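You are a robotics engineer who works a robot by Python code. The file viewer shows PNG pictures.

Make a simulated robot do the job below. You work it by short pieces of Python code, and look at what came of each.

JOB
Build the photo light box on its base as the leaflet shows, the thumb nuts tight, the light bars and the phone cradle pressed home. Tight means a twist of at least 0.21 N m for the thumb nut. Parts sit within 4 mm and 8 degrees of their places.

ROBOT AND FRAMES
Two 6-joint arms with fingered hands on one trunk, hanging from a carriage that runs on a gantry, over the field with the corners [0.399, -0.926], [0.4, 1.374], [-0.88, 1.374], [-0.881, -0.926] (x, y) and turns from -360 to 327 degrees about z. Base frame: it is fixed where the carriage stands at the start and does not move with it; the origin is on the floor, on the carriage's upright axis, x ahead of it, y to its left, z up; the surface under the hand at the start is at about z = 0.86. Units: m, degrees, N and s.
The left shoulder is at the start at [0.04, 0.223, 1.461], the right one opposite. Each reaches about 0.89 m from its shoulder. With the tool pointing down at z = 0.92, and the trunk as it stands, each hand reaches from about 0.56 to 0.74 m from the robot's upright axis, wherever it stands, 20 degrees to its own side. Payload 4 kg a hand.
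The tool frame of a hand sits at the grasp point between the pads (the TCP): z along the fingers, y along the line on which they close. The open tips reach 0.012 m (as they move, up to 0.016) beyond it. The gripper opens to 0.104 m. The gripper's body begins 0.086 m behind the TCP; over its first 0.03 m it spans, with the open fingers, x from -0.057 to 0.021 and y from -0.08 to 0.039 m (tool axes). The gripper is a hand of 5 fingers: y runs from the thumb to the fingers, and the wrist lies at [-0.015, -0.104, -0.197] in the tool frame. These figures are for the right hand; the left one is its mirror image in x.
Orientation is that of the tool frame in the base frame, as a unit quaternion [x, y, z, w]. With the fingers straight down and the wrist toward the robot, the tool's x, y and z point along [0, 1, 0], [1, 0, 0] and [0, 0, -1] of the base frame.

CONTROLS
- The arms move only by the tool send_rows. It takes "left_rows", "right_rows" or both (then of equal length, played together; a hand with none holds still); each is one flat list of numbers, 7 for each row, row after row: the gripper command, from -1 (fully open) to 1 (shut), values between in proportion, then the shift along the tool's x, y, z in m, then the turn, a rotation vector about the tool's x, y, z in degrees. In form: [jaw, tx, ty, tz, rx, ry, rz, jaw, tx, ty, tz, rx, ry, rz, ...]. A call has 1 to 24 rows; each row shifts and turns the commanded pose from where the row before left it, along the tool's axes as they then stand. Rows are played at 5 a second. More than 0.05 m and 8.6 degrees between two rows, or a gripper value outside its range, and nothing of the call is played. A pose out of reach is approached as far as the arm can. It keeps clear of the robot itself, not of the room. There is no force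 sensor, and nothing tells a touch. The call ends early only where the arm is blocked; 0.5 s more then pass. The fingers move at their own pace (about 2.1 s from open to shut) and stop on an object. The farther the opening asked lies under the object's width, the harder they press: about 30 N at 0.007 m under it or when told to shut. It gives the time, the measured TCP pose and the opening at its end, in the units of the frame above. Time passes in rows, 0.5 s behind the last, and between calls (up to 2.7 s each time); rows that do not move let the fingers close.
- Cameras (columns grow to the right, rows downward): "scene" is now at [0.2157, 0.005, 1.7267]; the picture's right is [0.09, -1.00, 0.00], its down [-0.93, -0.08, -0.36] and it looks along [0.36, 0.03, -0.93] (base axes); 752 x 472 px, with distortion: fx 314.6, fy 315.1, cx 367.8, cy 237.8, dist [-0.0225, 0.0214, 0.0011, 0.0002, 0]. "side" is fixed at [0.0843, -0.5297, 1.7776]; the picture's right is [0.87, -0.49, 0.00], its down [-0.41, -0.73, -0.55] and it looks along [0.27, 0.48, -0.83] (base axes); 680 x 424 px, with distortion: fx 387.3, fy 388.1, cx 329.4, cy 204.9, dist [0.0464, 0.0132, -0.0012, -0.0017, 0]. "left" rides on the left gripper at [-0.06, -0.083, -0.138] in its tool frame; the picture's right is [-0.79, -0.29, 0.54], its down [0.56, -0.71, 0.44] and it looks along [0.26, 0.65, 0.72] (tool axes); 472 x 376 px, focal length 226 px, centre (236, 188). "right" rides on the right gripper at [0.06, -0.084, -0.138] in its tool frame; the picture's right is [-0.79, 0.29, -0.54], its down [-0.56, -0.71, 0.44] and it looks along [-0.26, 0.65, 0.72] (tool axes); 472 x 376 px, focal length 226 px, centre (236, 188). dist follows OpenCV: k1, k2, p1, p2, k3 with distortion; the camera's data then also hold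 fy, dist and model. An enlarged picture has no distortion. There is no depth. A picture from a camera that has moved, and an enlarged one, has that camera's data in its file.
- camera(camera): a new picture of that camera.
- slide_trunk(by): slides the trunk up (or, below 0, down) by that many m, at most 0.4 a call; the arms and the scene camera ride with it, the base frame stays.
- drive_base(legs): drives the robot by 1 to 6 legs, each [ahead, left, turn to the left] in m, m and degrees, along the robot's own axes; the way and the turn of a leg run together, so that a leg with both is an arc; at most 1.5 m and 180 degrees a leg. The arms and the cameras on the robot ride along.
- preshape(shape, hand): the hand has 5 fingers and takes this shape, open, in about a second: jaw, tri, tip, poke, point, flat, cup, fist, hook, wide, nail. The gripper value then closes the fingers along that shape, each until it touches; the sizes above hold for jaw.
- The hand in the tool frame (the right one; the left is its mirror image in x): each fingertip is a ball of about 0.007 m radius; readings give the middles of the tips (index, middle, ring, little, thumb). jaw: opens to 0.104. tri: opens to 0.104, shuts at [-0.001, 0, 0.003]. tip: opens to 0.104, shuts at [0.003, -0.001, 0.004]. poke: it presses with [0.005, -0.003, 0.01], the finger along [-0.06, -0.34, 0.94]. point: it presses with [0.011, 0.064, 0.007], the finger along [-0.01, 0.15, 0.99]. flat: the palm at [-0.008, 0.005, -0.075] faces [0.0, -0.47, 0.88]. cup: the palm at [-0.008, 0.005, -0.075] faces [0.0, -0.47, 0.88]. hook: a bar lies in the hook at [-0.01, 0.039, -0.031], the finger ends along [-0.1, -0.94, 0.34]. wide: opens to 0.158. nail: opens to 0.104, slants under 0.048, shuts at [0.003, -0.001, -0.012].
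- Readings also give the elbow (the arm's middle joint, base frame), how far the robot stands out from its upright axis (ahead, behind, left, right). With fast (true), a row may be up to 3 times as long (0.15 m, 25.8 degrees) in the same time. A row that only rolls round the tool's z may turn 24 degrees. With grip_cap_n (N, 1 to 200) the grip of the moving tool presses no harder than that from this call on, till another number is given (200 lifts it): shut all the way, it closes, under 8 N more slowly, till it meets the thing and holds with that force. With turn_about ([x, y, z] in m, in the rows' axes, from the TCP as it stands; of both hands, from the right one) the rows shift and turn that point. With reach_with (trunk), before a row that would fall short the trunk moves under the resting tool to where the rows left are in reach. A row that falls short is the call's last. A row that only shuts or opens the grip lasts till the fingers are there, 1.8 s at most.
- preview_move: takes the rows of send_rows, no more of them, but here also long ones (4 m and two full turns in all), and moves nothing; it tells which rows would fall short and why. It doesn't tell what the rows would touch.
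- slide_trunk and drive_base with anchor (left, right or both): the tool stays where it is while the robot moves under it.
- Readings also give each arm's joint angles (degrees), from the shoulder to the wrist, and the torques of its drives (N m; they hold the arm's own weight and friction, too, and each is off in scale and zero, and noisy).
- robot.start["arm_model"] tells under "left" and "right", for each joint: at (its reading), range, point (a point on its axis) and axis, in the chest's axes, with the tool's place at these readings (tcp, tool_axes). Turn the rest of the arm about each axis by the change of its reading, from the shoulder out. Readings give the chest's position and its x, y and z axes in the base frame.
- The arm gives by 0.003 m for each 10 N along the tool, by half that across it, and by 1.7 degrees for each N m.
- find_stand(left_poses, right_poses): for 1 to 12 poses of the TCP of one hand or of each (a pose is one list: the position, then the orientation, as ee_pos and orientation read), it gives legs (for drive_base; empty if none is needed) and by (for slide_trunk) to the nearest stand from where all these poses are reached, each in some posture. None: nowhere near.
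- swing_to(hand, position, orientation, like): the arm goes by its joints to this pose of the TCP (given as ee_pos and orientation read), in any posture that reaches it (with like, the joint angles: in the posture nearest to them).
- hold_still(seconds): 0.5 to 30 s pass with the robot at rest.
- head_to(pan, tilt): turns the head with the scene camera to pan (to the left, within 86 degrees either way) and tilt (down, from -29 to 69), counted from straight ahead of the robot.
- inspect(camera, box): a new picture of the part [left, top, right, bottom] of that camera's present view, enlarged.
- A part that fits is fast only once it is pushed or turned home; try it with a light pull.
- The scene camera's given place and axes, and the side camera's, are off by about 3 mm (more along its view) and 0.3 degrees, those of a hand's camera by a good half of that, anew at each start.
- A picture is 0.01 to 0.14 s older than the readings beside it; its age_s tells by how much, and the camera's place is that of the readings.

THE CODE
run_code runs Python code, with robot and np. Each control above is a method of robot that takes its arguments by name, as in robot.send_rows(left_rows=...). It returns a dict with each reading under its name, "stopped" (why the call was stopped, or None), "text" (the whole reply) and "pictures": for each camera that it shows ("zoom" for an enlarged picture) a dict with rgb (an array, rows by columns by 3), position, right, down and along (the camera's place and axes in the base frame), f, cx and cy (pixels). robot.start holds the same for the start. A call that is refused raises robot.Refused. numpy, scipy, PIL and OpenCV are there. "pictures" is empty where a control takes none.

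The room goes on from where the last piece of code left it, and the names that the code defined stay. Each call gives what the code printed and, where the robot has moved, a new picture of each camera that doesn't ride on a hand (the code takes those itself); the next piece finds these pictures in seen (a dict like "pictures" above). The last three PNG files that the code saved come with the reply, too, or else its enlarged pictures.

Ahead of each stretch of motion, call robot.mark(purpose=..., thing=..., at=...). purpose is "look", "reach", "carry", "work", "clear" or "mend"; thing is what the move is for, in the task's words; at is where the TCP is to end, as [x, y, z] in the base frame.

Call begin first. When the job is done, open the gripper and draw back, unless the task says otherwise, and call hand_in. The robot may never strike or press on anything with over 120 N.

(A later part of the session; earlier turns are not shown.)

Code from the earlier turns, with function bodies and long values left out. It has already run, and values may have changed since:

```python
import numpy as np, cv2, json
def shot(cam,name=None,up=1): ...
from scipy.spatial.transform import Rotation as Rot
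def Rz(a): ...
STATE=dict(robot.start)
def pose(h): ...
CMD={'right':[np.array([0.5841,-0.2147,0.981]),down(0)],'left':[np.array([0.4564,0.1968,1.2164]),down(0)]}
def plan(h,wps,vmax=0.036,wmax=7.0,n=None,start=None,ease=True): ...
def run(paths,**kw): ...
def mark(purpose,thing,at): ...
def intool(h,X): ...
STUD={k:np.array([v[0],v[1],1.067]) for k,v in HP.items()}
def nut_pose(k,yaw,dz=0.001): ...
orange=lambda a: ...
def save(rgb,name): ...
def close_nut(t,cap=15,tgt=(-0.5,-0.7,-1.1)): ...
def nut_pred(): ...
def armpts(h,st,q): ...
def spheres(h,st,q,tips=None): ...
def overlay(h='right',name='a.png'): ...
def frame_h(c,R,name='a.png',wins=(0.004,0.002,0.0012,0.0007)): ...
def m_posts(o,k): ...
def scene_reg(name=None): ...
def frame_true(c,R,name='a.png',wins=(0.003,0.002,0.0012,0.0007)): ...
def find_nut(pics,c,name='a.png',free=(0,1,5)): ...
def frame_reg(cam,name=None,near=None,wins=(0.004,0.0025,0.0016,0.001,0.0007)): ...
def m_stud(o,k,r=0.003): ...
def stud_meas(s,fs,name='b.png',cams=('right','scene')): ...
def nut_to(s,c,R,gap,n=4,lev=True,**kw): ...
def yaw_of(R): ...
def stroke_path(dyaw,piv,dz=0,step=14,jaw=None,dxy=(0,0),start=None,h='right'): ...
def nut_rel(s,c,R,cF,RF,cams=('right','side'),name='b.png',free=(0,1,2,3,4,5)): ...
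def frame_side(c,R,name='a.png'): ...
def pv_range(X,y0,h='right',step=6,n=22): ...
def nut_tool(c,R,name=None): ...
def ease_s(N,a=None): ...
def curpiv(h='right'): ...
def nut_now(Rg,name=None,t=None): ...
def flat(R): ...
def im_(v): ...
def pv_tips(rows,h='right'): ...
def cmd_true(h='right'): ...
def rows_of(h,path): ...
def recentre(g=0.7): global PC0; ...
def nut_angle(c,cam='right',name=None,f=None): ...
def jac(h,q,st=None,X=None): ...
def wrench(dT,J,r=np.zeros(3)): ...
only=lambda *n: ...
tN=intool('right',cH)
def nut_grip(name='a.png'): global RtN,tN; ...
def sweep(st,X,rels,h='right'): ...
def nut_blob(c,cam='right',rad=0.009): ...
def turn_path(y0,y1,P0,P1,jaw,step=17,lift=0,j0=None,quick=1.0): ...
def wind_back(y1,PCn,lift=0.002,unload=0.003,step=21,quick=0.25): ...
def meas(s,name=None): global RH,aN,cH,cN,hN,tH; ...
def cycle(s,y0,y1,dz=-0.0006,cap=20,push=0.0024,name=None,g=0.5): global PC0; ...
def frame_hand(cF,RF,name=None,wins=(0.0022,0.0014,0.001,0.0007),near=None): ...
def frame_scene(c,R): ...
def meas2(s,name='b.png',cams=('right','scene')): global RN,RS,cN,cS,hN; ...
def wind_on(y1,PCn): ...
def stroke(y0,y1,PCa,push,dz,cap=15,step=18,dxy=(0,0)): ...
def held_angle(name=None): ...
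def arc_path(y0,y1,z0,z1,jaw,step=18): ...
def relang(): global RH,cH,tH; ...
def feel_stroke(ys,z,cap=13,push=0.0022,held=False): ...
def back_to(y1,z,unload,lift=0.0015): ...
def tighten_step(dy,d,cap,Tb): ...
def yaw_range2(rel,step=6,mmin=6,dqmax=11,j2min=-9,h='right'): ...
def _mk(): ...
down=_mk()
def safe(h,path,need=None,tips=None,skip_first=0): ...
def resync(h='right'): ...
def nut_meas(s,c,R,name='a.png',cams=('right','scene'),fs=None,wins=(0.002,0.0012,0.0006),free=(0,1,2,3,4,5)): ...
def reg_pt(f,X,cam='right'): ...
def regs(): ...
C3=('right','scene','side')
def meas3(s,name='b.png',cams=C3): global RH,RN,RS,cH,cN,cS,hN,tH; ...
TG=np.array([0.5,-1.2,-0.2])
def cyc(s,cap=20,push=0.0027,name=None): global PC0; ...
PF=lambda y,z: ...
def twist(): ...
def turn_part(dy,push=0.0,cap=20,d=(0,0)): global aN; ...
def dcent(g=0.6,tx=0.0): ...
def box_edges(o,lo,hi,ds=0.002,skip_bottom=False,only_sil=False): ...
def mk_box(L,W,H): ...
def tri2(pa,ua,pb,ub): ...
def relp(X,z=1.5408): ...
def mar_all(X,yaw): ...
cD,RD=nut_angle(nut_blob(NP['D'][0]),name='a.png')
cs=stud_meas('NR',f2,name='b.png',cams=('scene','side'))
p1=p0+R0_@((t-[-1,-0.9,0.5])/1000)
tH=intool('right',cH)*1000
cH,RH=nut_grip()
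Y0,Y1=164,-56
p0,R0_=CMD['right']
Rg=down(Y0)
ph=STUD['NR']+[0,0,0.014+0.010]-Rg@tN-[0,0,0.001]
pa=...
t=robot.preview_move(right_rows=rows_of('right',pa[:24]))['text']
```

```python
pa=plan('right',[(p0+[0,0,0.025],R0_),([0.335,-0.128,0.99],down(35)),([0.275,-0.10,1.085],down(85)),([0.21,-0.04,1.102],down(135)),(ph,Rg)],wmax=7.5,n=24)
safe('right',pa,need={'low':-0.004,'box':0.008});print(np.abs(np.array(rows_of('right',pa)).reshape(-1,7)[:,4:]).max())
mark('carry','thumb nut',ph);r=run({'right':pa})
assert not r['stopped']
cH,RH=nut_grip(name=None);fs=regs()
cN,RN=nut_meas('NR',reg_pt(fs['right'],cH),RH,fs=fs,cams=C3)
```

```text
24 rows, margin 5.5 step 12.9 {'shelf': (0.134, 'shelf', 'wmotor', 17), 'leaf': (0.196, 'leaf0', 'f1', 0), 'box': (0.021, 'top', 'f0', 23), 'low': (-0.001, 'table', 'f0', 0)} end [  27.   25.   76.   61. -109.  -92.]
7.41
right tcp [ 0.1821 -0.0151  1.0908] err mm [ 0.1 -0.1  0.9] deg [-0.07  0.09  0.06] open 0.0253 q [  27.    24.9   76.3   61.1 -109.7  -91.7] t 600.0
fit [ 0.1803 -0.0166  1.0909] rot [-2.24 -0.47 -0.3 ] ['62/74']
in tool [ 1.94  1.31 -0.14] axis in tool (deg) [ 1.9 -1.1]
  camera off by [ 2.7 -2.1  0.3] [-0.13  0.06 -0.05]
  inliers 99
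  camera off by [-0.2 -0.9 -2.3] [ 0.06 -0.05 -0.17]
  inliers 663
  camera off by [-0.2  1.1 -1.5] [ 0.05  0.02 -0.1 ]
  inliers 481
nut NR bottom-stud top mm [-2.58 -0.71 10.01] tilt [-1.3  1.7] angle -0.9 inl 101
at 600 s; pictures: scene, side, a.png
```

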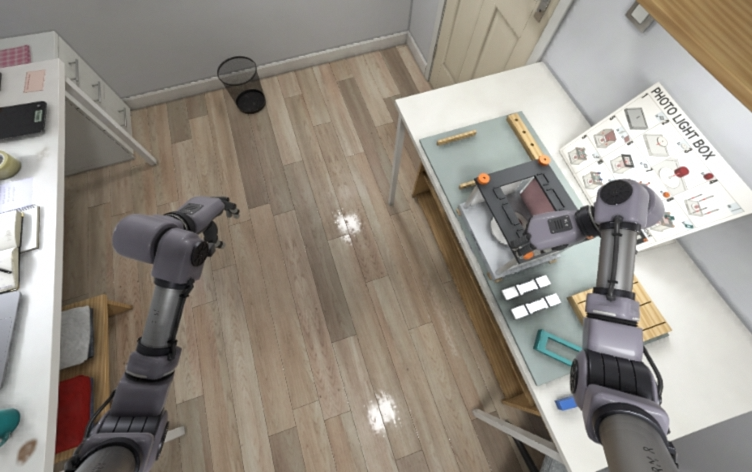

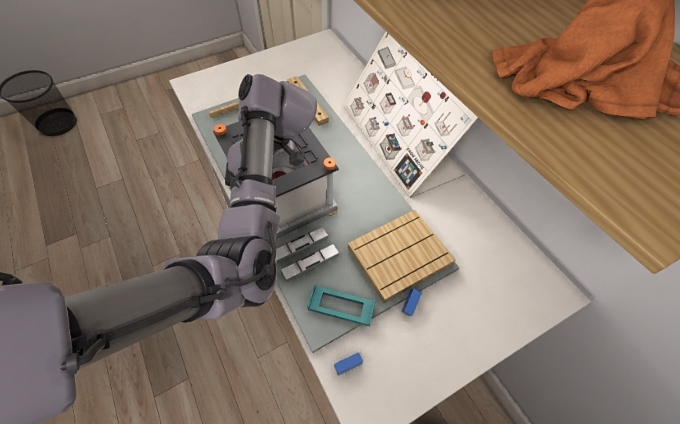

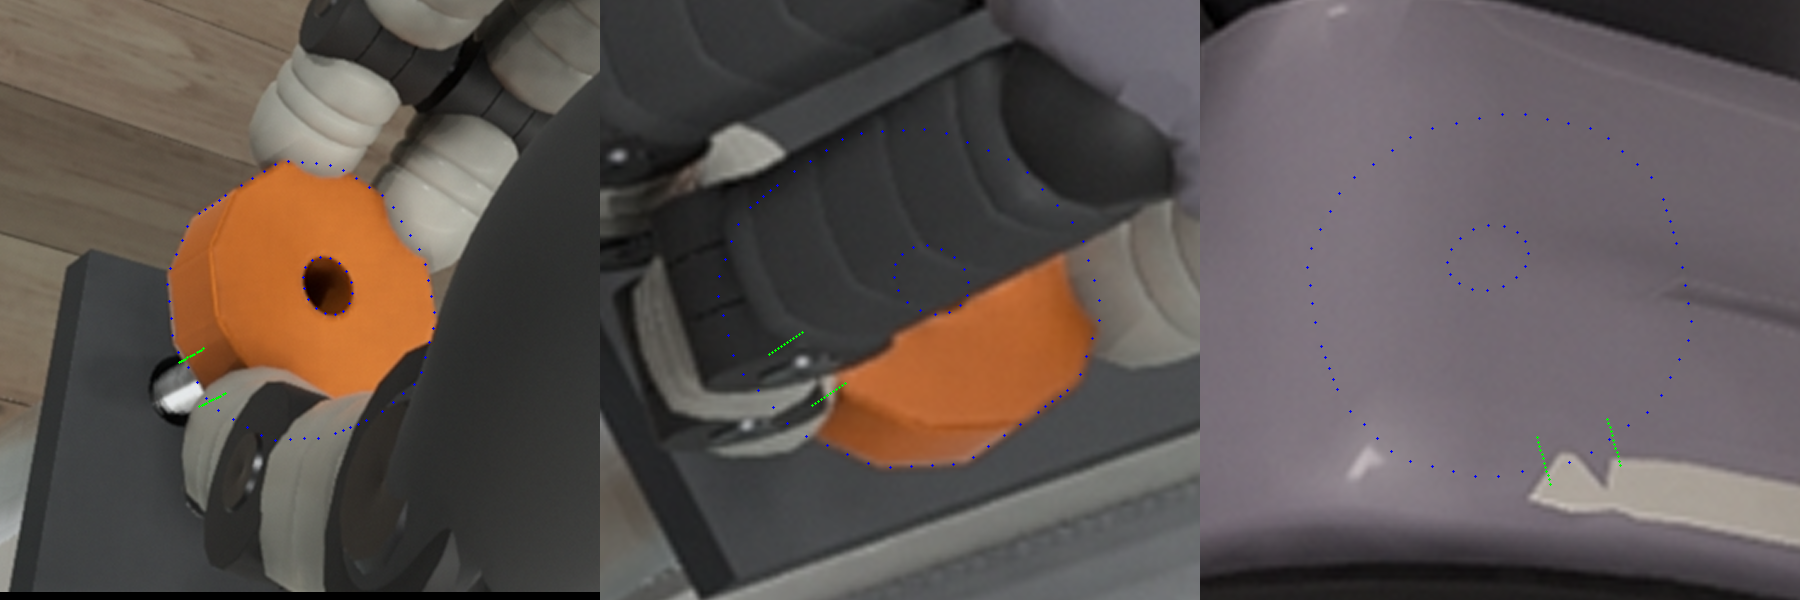

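```python
C2=('right','scene')
cN,RN=nut_meas('NR',cN,RN,fs=fs,cams=C2,name=None)
mark('carry','thumb nut',STUD['NR']+[0,0,0.016]);cE,RE=nut_to('NR',cN,RN,2.0,n=3)
cH,RH=nut_grip(name=None);fs={c:frame_reg(c,near=STUD['NR']-[0,0,0.01]) for c in C2}
cN,RN=nut_meas('NR',reg_pt(fs['right'],cH),RH,fs=fs,cams=C2)
```

```text
nut NR bottom-stud top mm [-2.51 -0.7  10.03] tilt [-1.7  1.7] angle -1.2 inl 98
right tcp [ 0.1835 -0.0154  1.0844] err mm [-1.3 -0.8  2.6] deg [-0.15 -0.25  0.06] open 0.0253 q [  27.2   25.2   74.    62.1 -108.2  -93.9] t 601.0
fit [ 0.1847 -0.0167  1.0838] rot [-0.77 -0.24 27.6 ] ['58/74']
in tool [ 0.93 -1.54  0.6 ] axis in tool (deg) [ 1.3 -1.7]
  camera off by [ 3.2 -2.  -0.3] [-0.08  0.04 -0.14]
  inliers 94
  camera off by [-0.1 -0.7 -2.1] [ 0.04 -0.05 -0.16]
  inliers 664
nut NR bottom-stud top mm [ 0.84 -0.17  2.74] tilt [-1.   0.6] angle 26.8 inl 91
at 601 s; pictures: scene, side, a.png
```

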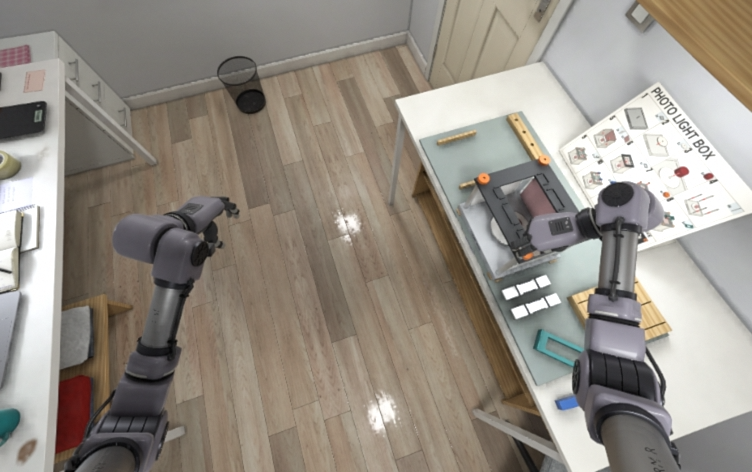

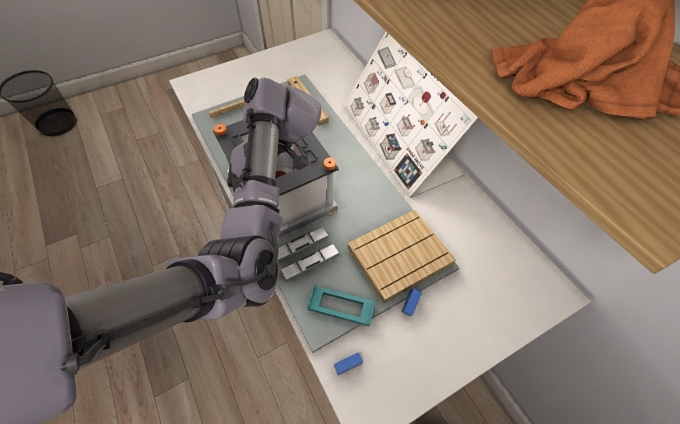

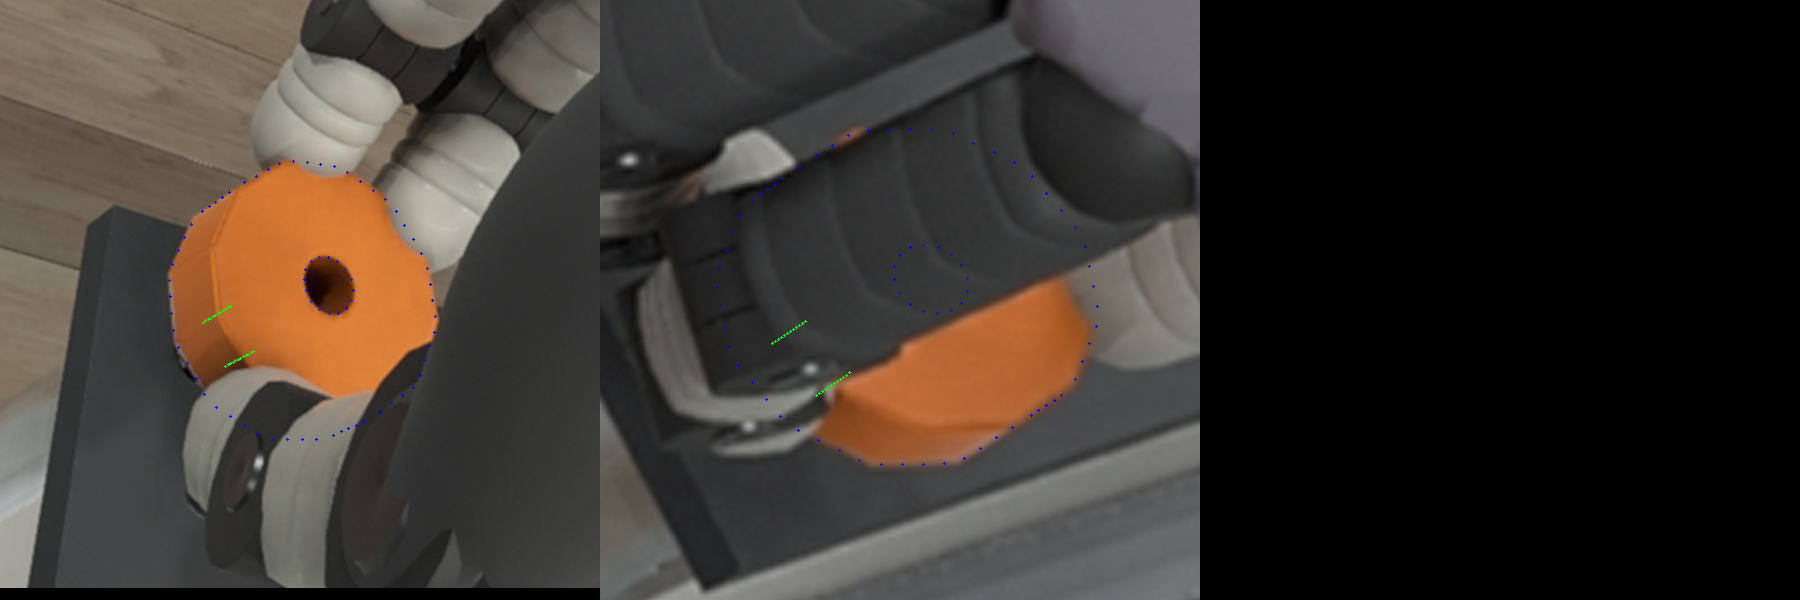

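```python
for a,dz in((-1.2,0),(-1.2,0.001),(0,-0.001)):
    Rt=Rot.from_rotvec(np.radians([-0.6,-0.5,0])).as_matrix()@Rz(a)
    c_,R_=nut_meas('NR',STUD['NR']+[0.0003,-0.0002,0.0165+dz],Rt,fs=fs,cams=C2,name='a.png',wins=(0.0015,0.001,0.0006))
for cam in C2:nut_meas('NR',c_,R_,fs=fs,cams=(cam,),name=None,wins=(0.001,0.0006),free=(0,1,5))
```

```text
nut NR bottom-stud top mm [ 0.67 -0.14  2.76] tilt [-0.4  0.3] angle -2.3 inl 90
nut NR bottom-stud top mm [ 0.69 -0.17  2.73] tilt [-0.5  0.5] angle -2.2 inl 93
nut NR bottom-stud top mm [ 0.53 -0.15  2.72] tilt [0.2 0.5] angle -1.7 inl 86
nut NR bottom-stud top mm [ 0.53 -0.17  2.72] tilt [0.2 0.5] angle -1.7 inl 61
nut NR bottom-stud top mm [ 0.58 -0.14  2.72] tilt [0.2 0.5] angle -1.7 inl 29
at 601 s; pictures: a.png
```

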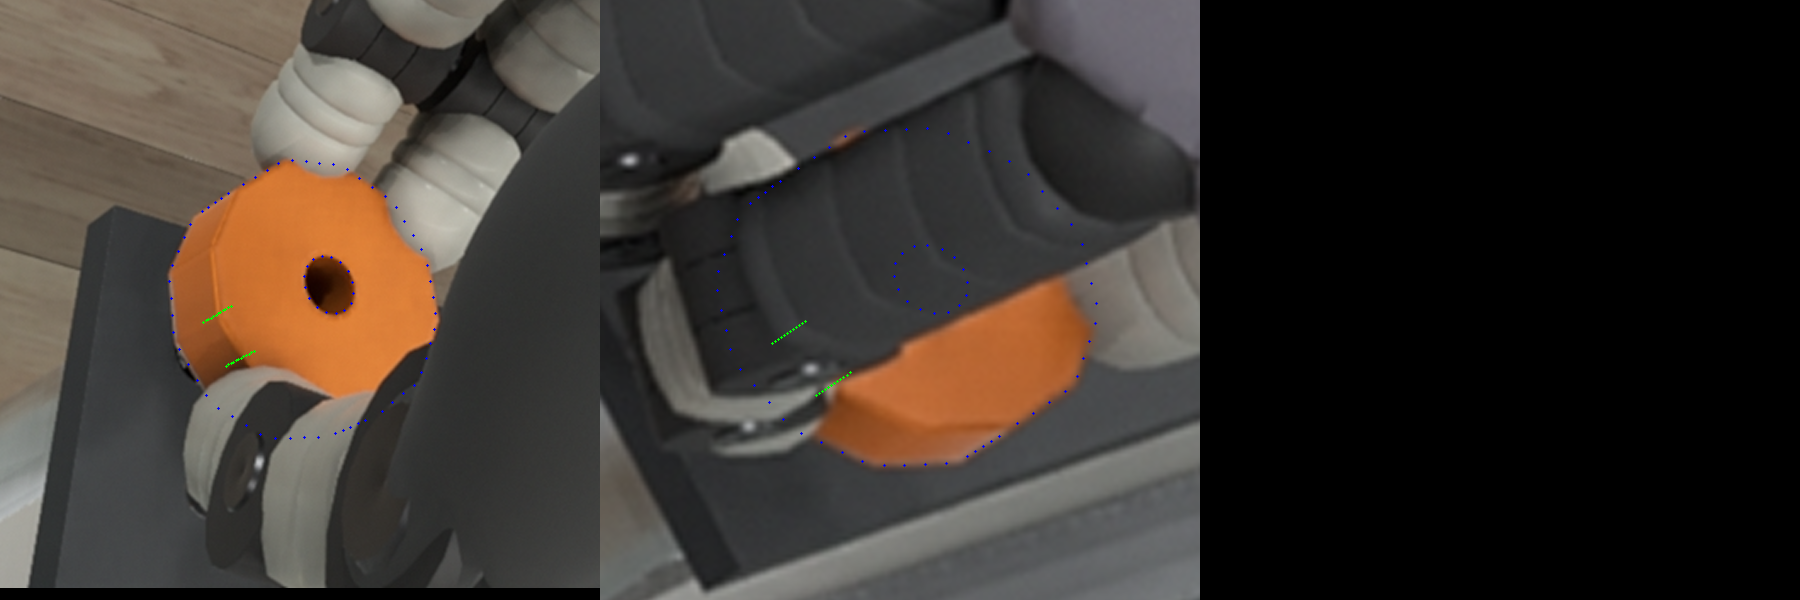

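```python
p0,R0_=CMD['right'];d=np.array([-0.0006,0.00015,0])
pa=[(p0+d+[0,0,-z/1000],R0_,1.0) for z in(1.0,3.0,5.5,7.8)]
mark('carry','thumb nut',pa[-1][0]);r=run({'right':pa});print(STATE['right_joint torques'],STATE['right_fingertips'])
cH,RH=nut_grip(name=None);fs={c:frame_reg(c,near=STUD['NR']-[0,0,0.01]) for c in C2}
cN,RN=nut_meas('NR',reg_pt(fs['right'],cH),Rz(-2),fs=fs,cams=C2)
```

```text
right tcp [ 0.1843 -0.0153  1.0752] err mm [ 0.1 -0.8  1.2] deg [-0.22 -0.16 -0.01] open 0.0253 q [  27.4   24.7   72.4   61.2 -107.5  -95.1] t 602.1
[13.6, 8.06, -0.31, 6.68, 0.0, -0.08, 0.0] [[0.0069, 0.0206, 0.0027], [-0.0099, 0.0188, 0.003], [-0.0272, -0.0053, -0.0662], [-0.0425, -0.0072, -0.0713], [0.0008, -0.0162, 0.0021]]
fit [ 0.184  -0.0164  1.0753] rot [-0.75 -0.32 25.91] ['59/74']
in tool [ 1.12  0.   -0.1 ] axis in tool (deg) [ 1.1 -1.9]
  camera off by [ 2.8 -2.1 -0.7] [-0.04  0.   -0.19]
  inliers 81
  camera off by [-0.3 -0.6 -2.2] [ 0.06 -0.05 -0.15]
  inliers 653
nut NR bottom-stud top mm [ 0.4   0.29 -5.24] tilt [-0.7  0.1] angle -2.8 inl 95
at 602 s; pictures: scene, side, a.png
```

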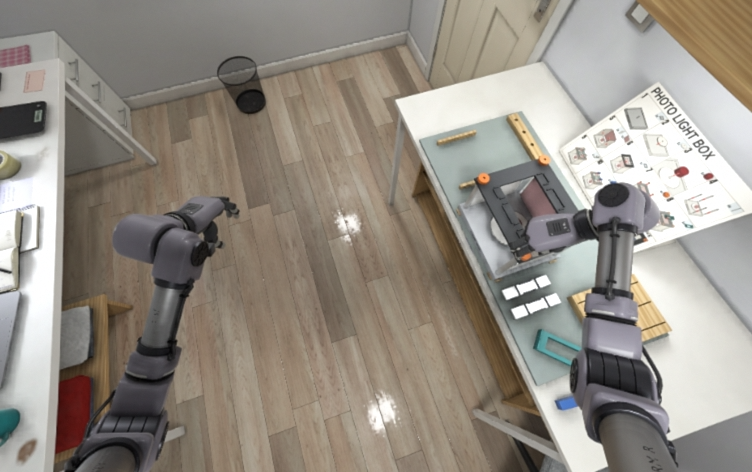

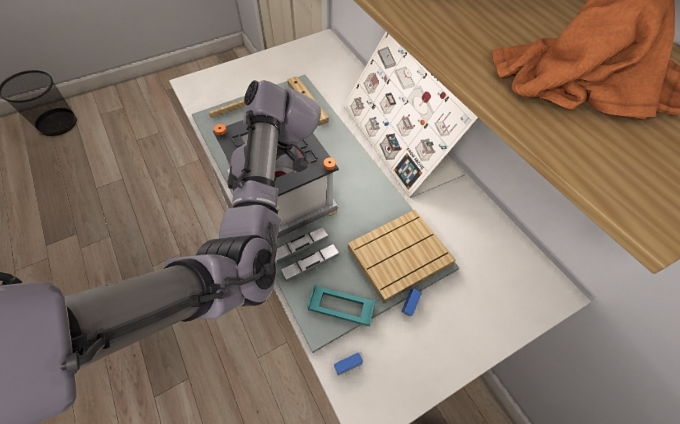

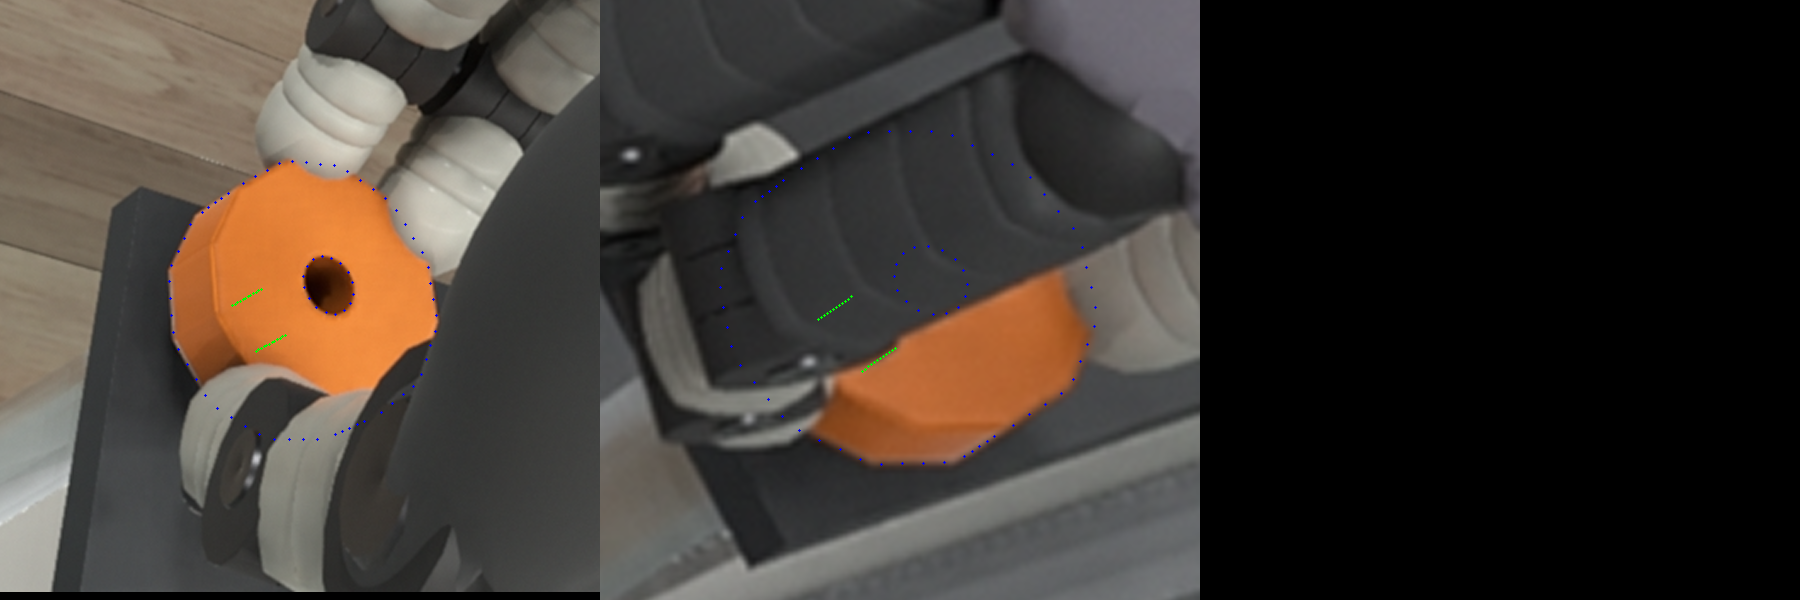

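```python
print('tilt of tool',np.degrees(CMD['right'][1][:2,2]).round(2),yaw_of(CMD['right'][1]))
piv=np.array([-0.0002,0.0026,0]);p0,R0_=CMD['right'];axis0=p0+R0_@piv
tp=stroke_path(Y1-Y0,piv,dz=-0.6,step=18)
pa=[(p0-[0,0,0.0015],R0_,1.0)]+[(p-[0,0,0.0015+0.0015*min(1,(i+1)/2)],R,j) for i,(p,R,j) in enumerate(tp)]
safe('right',pa,need={'box':-0.004});print(robot.preview_move(right_rows=rows_of('right',pa))['text'][:100])
print(axis0)
```

```text
tilt of tool [-1.17  1.18] 164.01022299863584
15 rows, margin 3.0 step 18.4 {'shelf': (0.154, 'shelf', 'wmotor', 0), 'leaf': (0.376, 'leaf3', 'wmotor', 0), 'box': (0.003, 'top', 'f4', 2), 'low': (0.184, 'table', 'f4', 2)} end [  28.   -2.   63.  -35. -112.  116.]
every row is in reach
right fingertips at the last pose, as now bent (base frame): [[0.198, -0.025, 
[ 0.1818 -0.0136  1.0741]
at 602 s; pictures: scene, side
```

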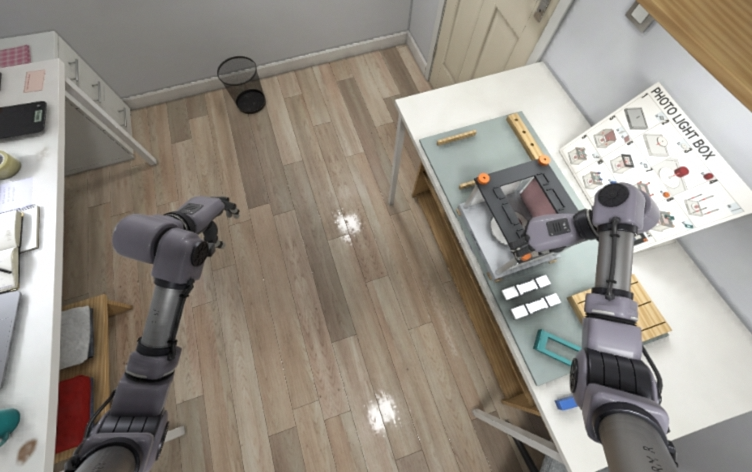

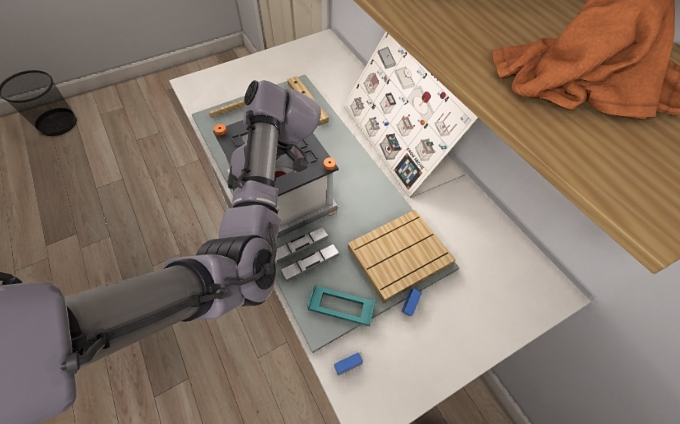

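```python
mark('work','thumb nut',pa[-1][0]);r=run({'right':pa},grip_cap_n=20);print(STATE['right_joint torques'],STATE['right_fingertips'])
assert not r['stopped']
cN=cN.copy();meas3('NR',name='a.png')
```

```text
right tcp [ 0.1809 -0.0113  1.0737] err mm [ 0.4 -0.   3.3] deg [-0.24 -0.32  0.08] open 0.0242 q [  28.5   -2.1   63.5  -35.9 -112.3  115.6] t 605.5
[13.44, -0.12, -0.2, 4.78, -0.49, -0.48, -0.14] [[0.0069, 0.0194, 0.0037], [-0.0099, 0.0188, 0.003], [-0.0272, -0.0053, -0.0662], [-0.0425, -0.0072, -0.0713], [-0.0002, -0.0154, 0.0022]]
fit [0.2758 0.1    1.0572] rot [ 0.    0.   -0.02] ['144/378', '129/378', '107/378']
frame - base centre mm [-0.3  1.4] yaw -0.02
nut angle mod 30: 17.6 rel. to hand 16.5 in tool [-0.1  4.  -1.7] inl 58
  camera off by [ 1.5 -0.6  0.3] [-0.22  0.08 -0.05]
  camera off by [ 0.6 -0.8 -2.5] [ 0.04 -0.1  -0.09]
  camera off by [ 0.5  1.2 -1.5] [ 0.02 -0.02 -0.03]
fit [ 0.1814 -0.0143  1.0752] rot [ 2.28  1.75 17.2 ] ['53/74', '24/74', '32/74']
OVER FRAME 4.01 off hole [0.2 1.2] off start [0.6 0.3]
at 605 s; pictures: scene, side, a.png
```

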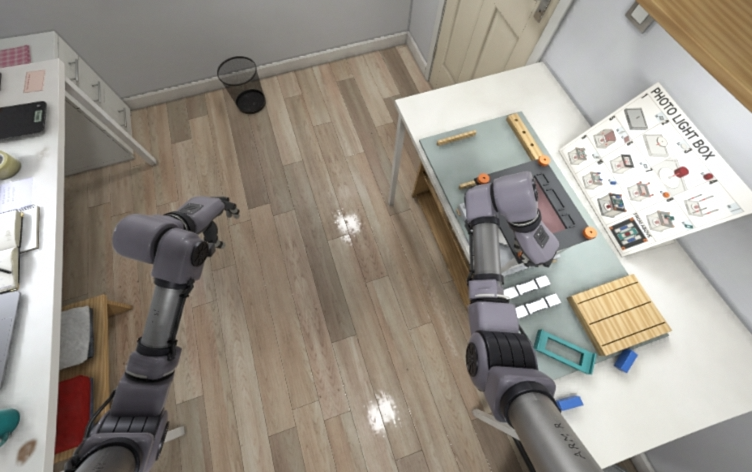

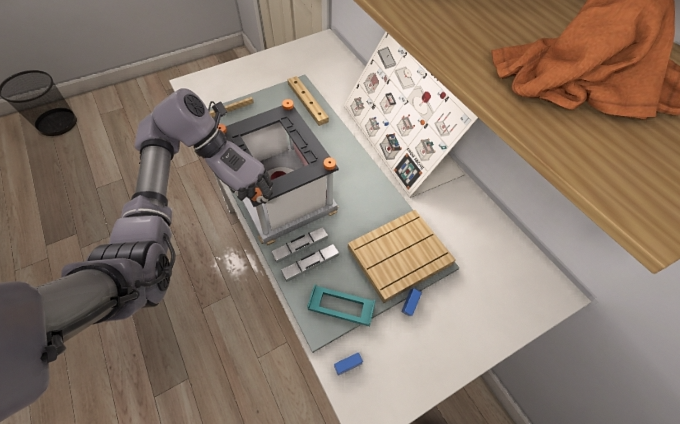

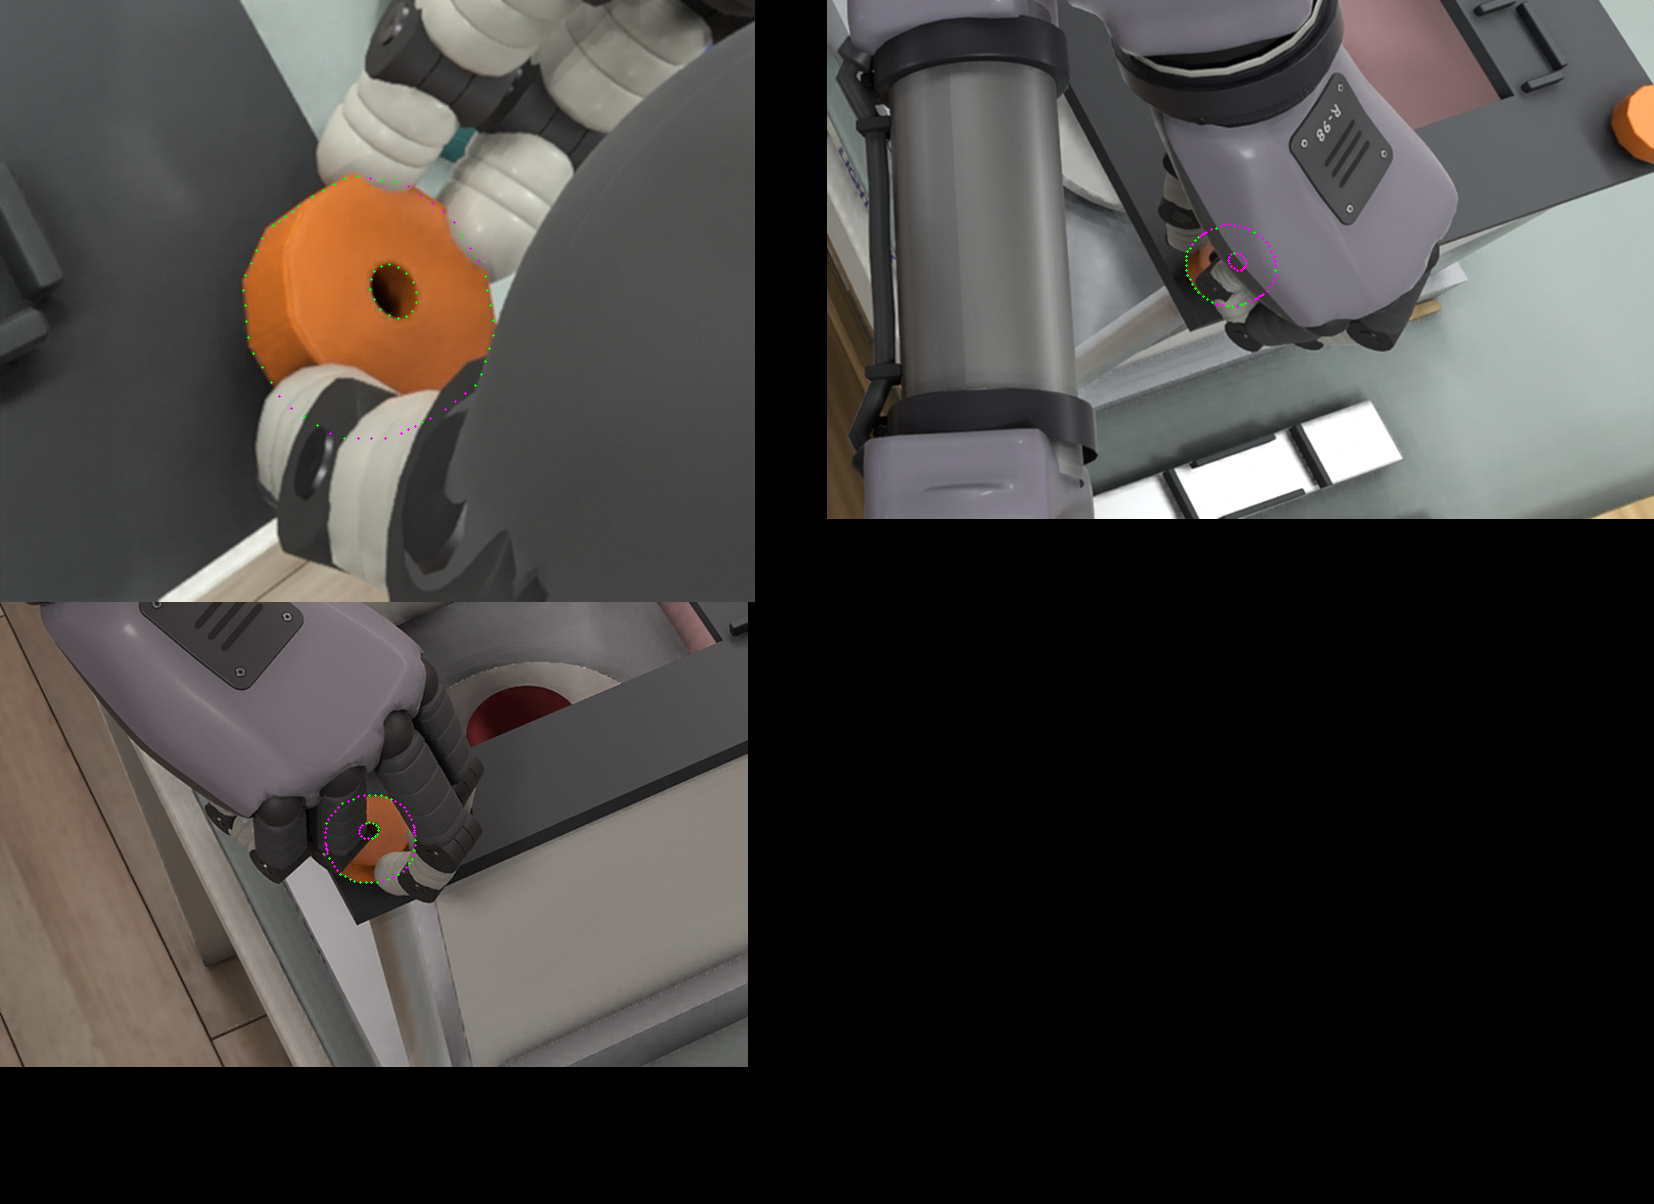

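```python
PC0=np.array([0.1818,-0.0138,1.0735])
r=wind_back(Y0,PC0,unload=0.003,lift=0.0015);assert not r['stopped']
print(STATE['right_joint torques'])
meas3('NR',name='a.png',cams=C2)
```

```text
right tcp [ 0.1849 -0.0142  1.0745] err mm [ 2.  -0.2  1. ] deg [ 0.09  0.07 -0.1 ] open 0.0409 q [  27.4   24.1   72.8   59.6 -107.8  -94.5] t 609.5
[13.78, 6.17, 0.0, 6.64, -0.04, -0.28, 0.04]
fit [0.2758 0.1001 1.0572] rot [ 0.    0.   -0.04] ['98/378', '55/378', '82/378']
frame - base centre mm [-0.3  1.5] yaw -0.04
nut angle mod 30: 18.2 rel. to hand 25.7 in tool [ 1.9 -0.5 -2.7] inl 68
  camera off by [ 3.1 -1.2  0.9] [-0.07 -0.   -0.02]
  camera off by [ 0.7 -1.1 -2.2] [ 0.04 -0.05 -0.08]
fit [ 0.1814 -0.0144  1.0755] rot [ -0.14   0.79 -11.35] ['68/74', '38/74']
OVER FRAME 4.31 off hole [0.5 0.4] off start [ 0.8 -0.3]
at 609 s; pictures: scene, side, a.png
```

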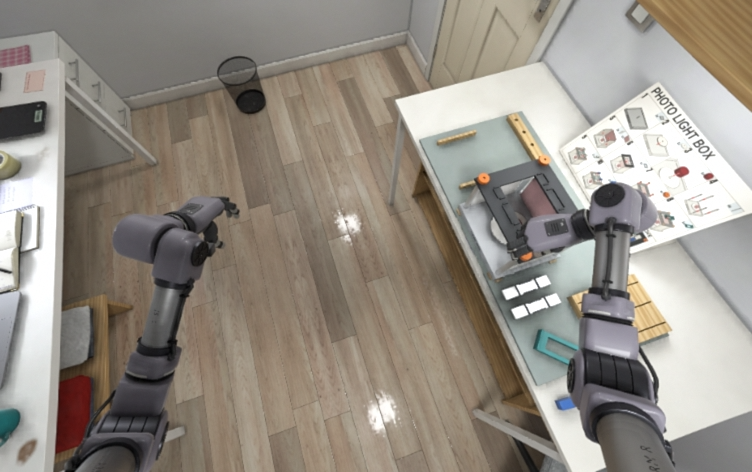

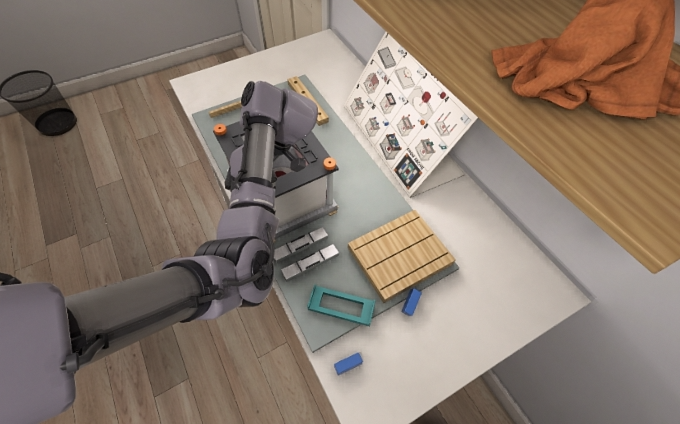

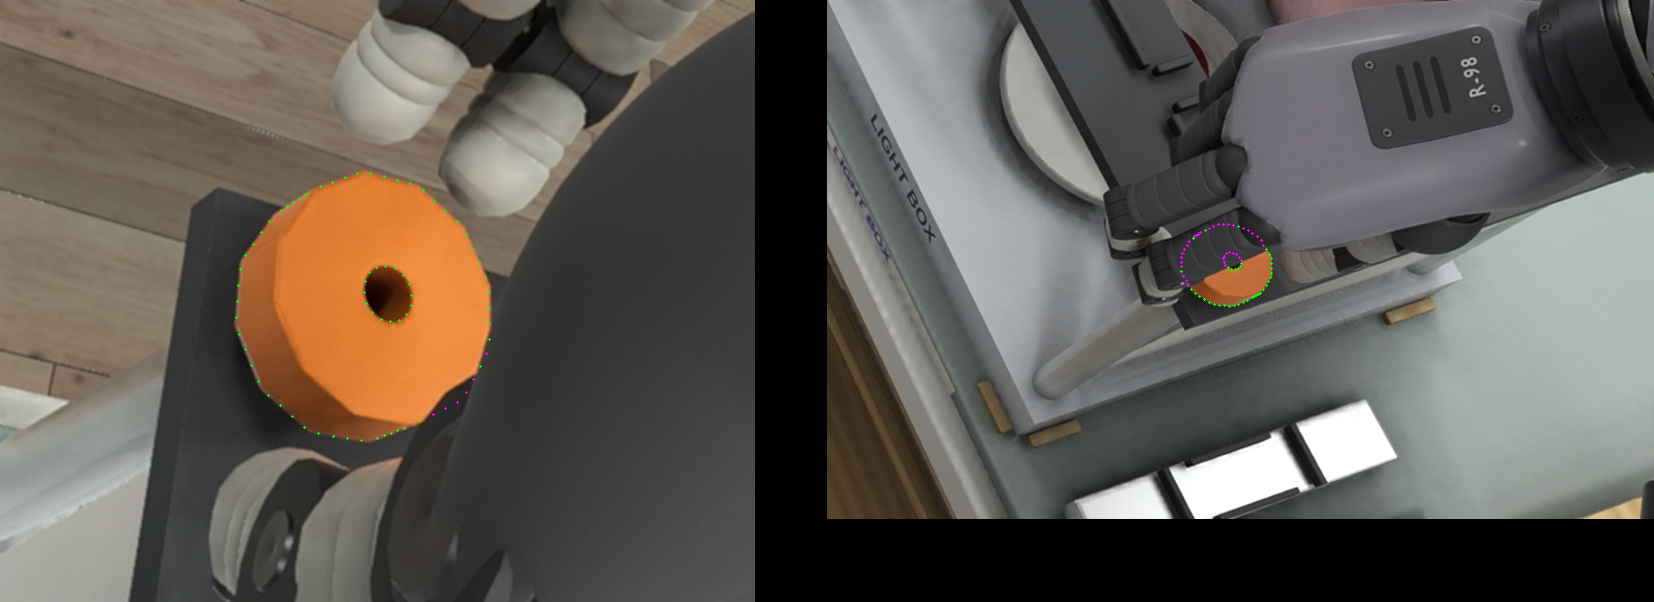

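```python
r_=robot.camera(camera='right');print([k for k in r_]);p=r_['pictures']['right']
Rm=np.array([[-0.79,0.29,-0.54],[-0.56,-0.71,0.44],[-0.26,0.65,0.72]]).T;Rc_=np.array([p['right'],p['down'],p['along']]).T
pt,Rt=pose('right');print(Rt.T@(np.array(p['position'])-pt),r_.get('right_ee_pos'),pt)
```

```text
['stopped', 'text', 'taken', 'pictures']
[ 0.0621 -0.082  -0.1399] None [ 0.1849 -0.0142  1.0745]
at 609 s; pictures: none, as the robot has not moved
```

```python
def intool(h,X):
    p,R=pose(h);c=np.array(shot(h)['position']);return R.T@(np.array(X)-c)+np.array([0.06*(1 if h=='right' else -1),-0.084,-0.138])
tH=intool('right',cH)*1000;print(tH)
PC0[:2]+=[0.0006,0.0001]
def cyc2(s,cap=22,push=0.0034,name=None,cams=C2):
    global PC0
    PC0[2]+=0.6*(TG[2]-tH[2])/1000
    r=stroke(Y0,Y1,PC0,push,-0.0006,cap=cap,step=19);PC0[2]-=0.0006;assert not r['stopped']
    r=wind_back(Y0,PC0,unload=push,lift=0.0015);assert not r['stopped'];meas3(s,name=name,cams=cams)
cyc2('NR');cyc2('NR',name='a.png')
```

```text
[-0.2287 -2.5258 -0.754 ]
right tcp [ 0.183  -0.0137  1.0734] err mm [ 1.3 -0.9  3.6] deg [-0.12 -0.4  -0.17] open 0.021 q [  27.3   -1.6   65.8  -34.6 -112.   115.8] t 613.7
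torques [-0.6, -0.39, -0.02] 12.73 tips [[0.0067, 0.0178, 0.0039], [-0.0098, 0.0171, 0.0036], [0.0012, -0.0181, 0.0009]]
right tcp [ 0.1844 -0.0138  1.0754] err mm [0.9 0.1 2.2] deg [-0.14  0.18  0.15] open 0.0389 q [  28.    23.8   71.9   59.2 -108.1  -94.9] t 618.6
fit [0.2758 0.1001 1.0572] rot [ 0.    0.   -0.02] ['95/378', '50/378', '88/378']
frame - base centre mm [-0.3  1.5] yaw -0.02
nut angle mod 30: 11.3 rel. to hand 2.9 in tool [ 2.1 -1.5  0.2] inl 74
  camera off by [-1.8 -1.1  0.6] [ 0.02 -0.03 -0.11]
  camera off by [ 0.6 -0.6 -2. ] [ 0.04 -0.06 -0.07]
fit [ 0.1867 -0.0153  1.0755] rot [-0.03  0.22 11.1 ] ['74/74', '14/74']
OVER FRAME 4.33 off hole [ 5.9 -0.5] off start [ 6.3 -1.2]
right tcp [ 0.1822 -0.0145  1.0731] err mm [ 0.5 -1.7  4.1] deg [ 0.18 -0.19  0.08] open 0.0196 q [  27.2   -1.6   66.1  -34.5 -111.8  115.8] t 622.8
torques [-0.45, 0.72, 0.12] 13.15 tips [[0.0071, 0.0206, 0.0044], [-0.01, 0.0168, 0.0025], [-0.0001, -0.017, 0.0037]]
right tcp [ 0.1832 -0.0143  1.0723] err mm [-0.3 -0.4 -0.1] deg [0.18 0.14 0.06] open 0.0404 q [  27.4   24.    72.4   59.5 -107.6  -94.9] t 627.0
fit [0.276  0.1003 1.0572] rot [ 0.    0.   -0.05] ['99/378', '55/378', '83/378']
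frame - base centre mm [-0.1  1.6] yaw -0.05
nut angle mod 30: 1.5 rel. to hand 12.6 in tool [-0.9 -3.3 -0.9] inl 64
  camera off by [ 1.8 -1.4 -0.2] [-0.02  0.01 -0.55]
  camera off by [ 0.6 -0.4 -2. ] [ 0.05 -0.09 -0.11]
fit [ 0.183  -0.013   1.0743] rot [-0.14  1.57  1.9 ] ['64/74', '39/74']
OVER FRAME 3.06 off hole [1.7 1.6] off start [2.2 1.1]
at 627 s; pictures: scene, side, a.png
```

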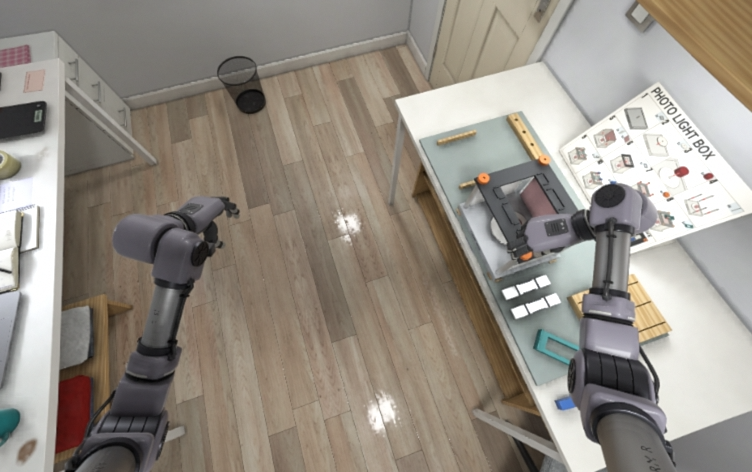

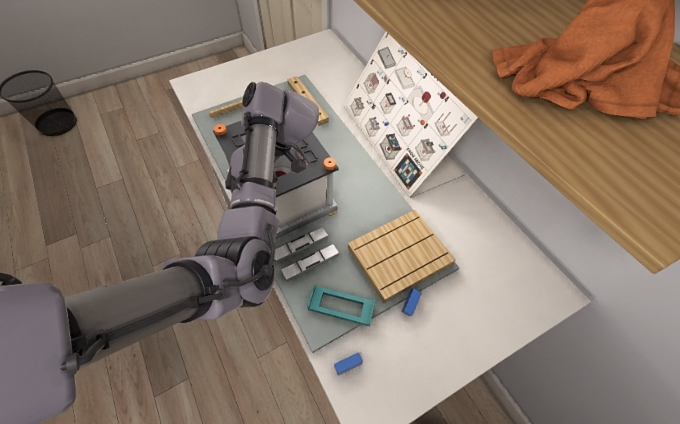

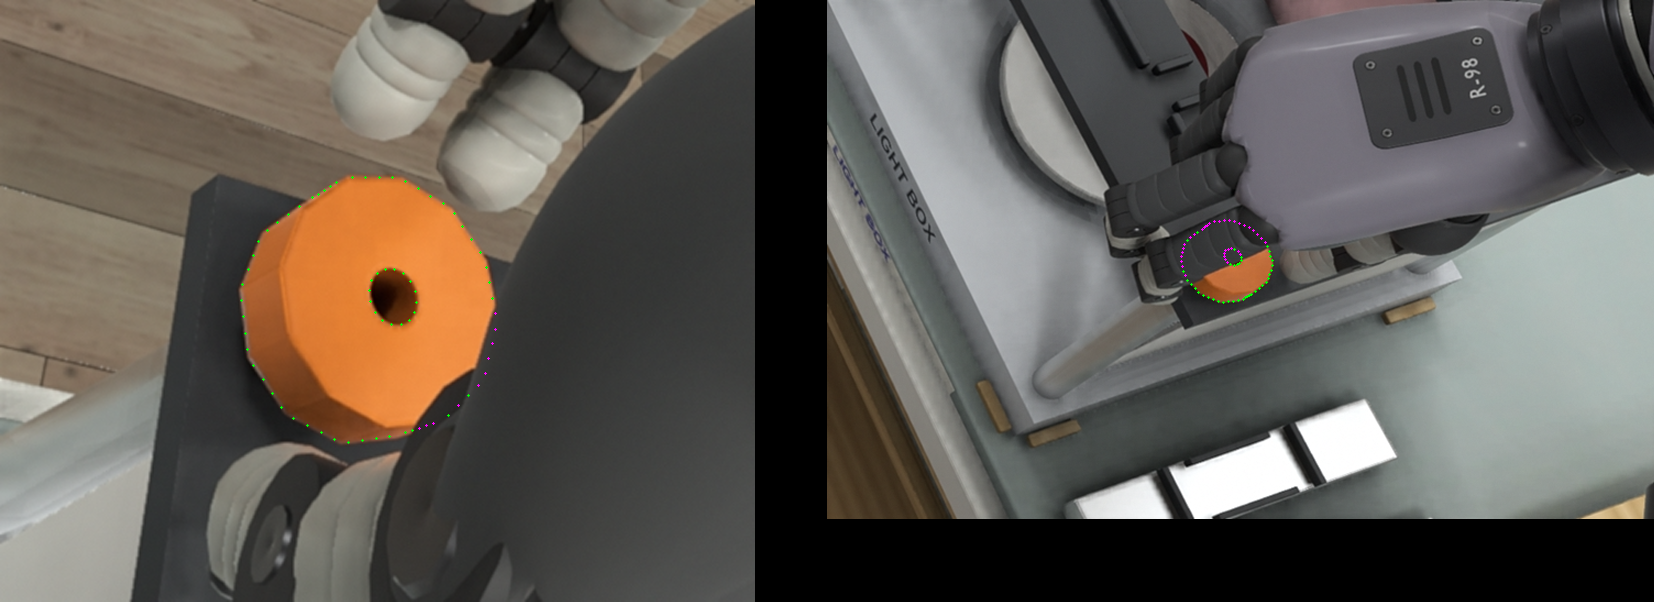

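```python
cyc2('NR');cyc2('NR',name='a.png')
```

```text
right tcp [ 0.1827 -0.0133  1.072 ] err mm [ 1.  -0.5  3.2] deg [-0.3  -0.21  0.08] open 0.0196 q [  27.5   -1.6   65.4  -34.6 -111.7  115.8] t 631.4
torques [-0.57, -0.25, -0.09] 13.2 tips [[0.0079, 0.0156, 0.0046], [-0.01, 0.0157, 0.0041], [-0.0001, -0.0187, 0.0041]]
right tcp [ 0.1842 -0.0141  1.0737] err mm [ 0.7 -0.2  1.5] deg [-0.16  0.02  0.06] open 0.0402 q [  27.7   23.8   72.2   59.  -107.9  -95. ] t 635.6
fit [0.2758 0.1002 1.0572] rot [0.   0.   0.01] ['103/378', '46/378', '85/378']
frame - base centre mm [-0.3  1.5] yaw 0.01
nut angle mod 30: 19.4 rel. to hand 24.7 in tool [ 0.8 -1.1  0.2] inl 74
  camera off by [-1.2 -2.5 -1.8] [ 0.19 -0.08  0.09]
  camera off by [ 0.4 -1.2 -2.4] [ 0.05 -0.04 -0.07]
fit [ 0.1863 -0.0141  1.074 ] rot [ -0.14  -0.77 -10.78] ['74/74', '14/74']
OVER FRAME 2.81 off hole [5.6 0.7] off start [ 6.1 -0. ]
right tcp [ 0.1834 -0.0122  1.0715] err mm [1.7 0.6 3.5] deg [-0.12 -0.4  -0.03] open 0.0202 q [  27.4   -1.6   65.5  -34.7 -111.6  115.9] t 639.8
torques [-0.27, -0.17, 0.04] 11.83 tips [[0.0067, 0.017, 0.0039], [-0.0101, 0.0155, 0.004], [-0.0013, -0.0194, 0.0026]]
right tcp [ 0.1841 -0.0141  1.0732] err mm [ 0.6 -0.2  1.8] deg [-0.16  0.02  0.15] open 0.0407 q [  27.8   23.7   72.    59.1 -108.   -94.9] t 644.2
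fit [0.2759 0.1003 1.0572] rot [ 0.    0.   -0.03] ['98/378', '48/378', '89/378']
frame - base centre mm [-0.2  1.6] yaw -0.03
nut angle mod 30: 12.3 rel. to hand 1.9 in tool [-0.2 -2.1  0.2] inl 66
  camera off by [-2.2 -0.5 -0.5] [ 0.06 -0.03 -0.12]
  camera off by [ 0.4 -0.8 -2.1] [ 0.05 -0.06 -0.1 ]
fit [ 0.1877 -0.0135  1.0742] rot [-0.53  0.95 12.54] ['66/74', '18/74']
OVER FRAME 3.05 off hole [6.7 1.1] off start [7.1 0.5]
at 644 s; pictures: scene, side, a.png
```

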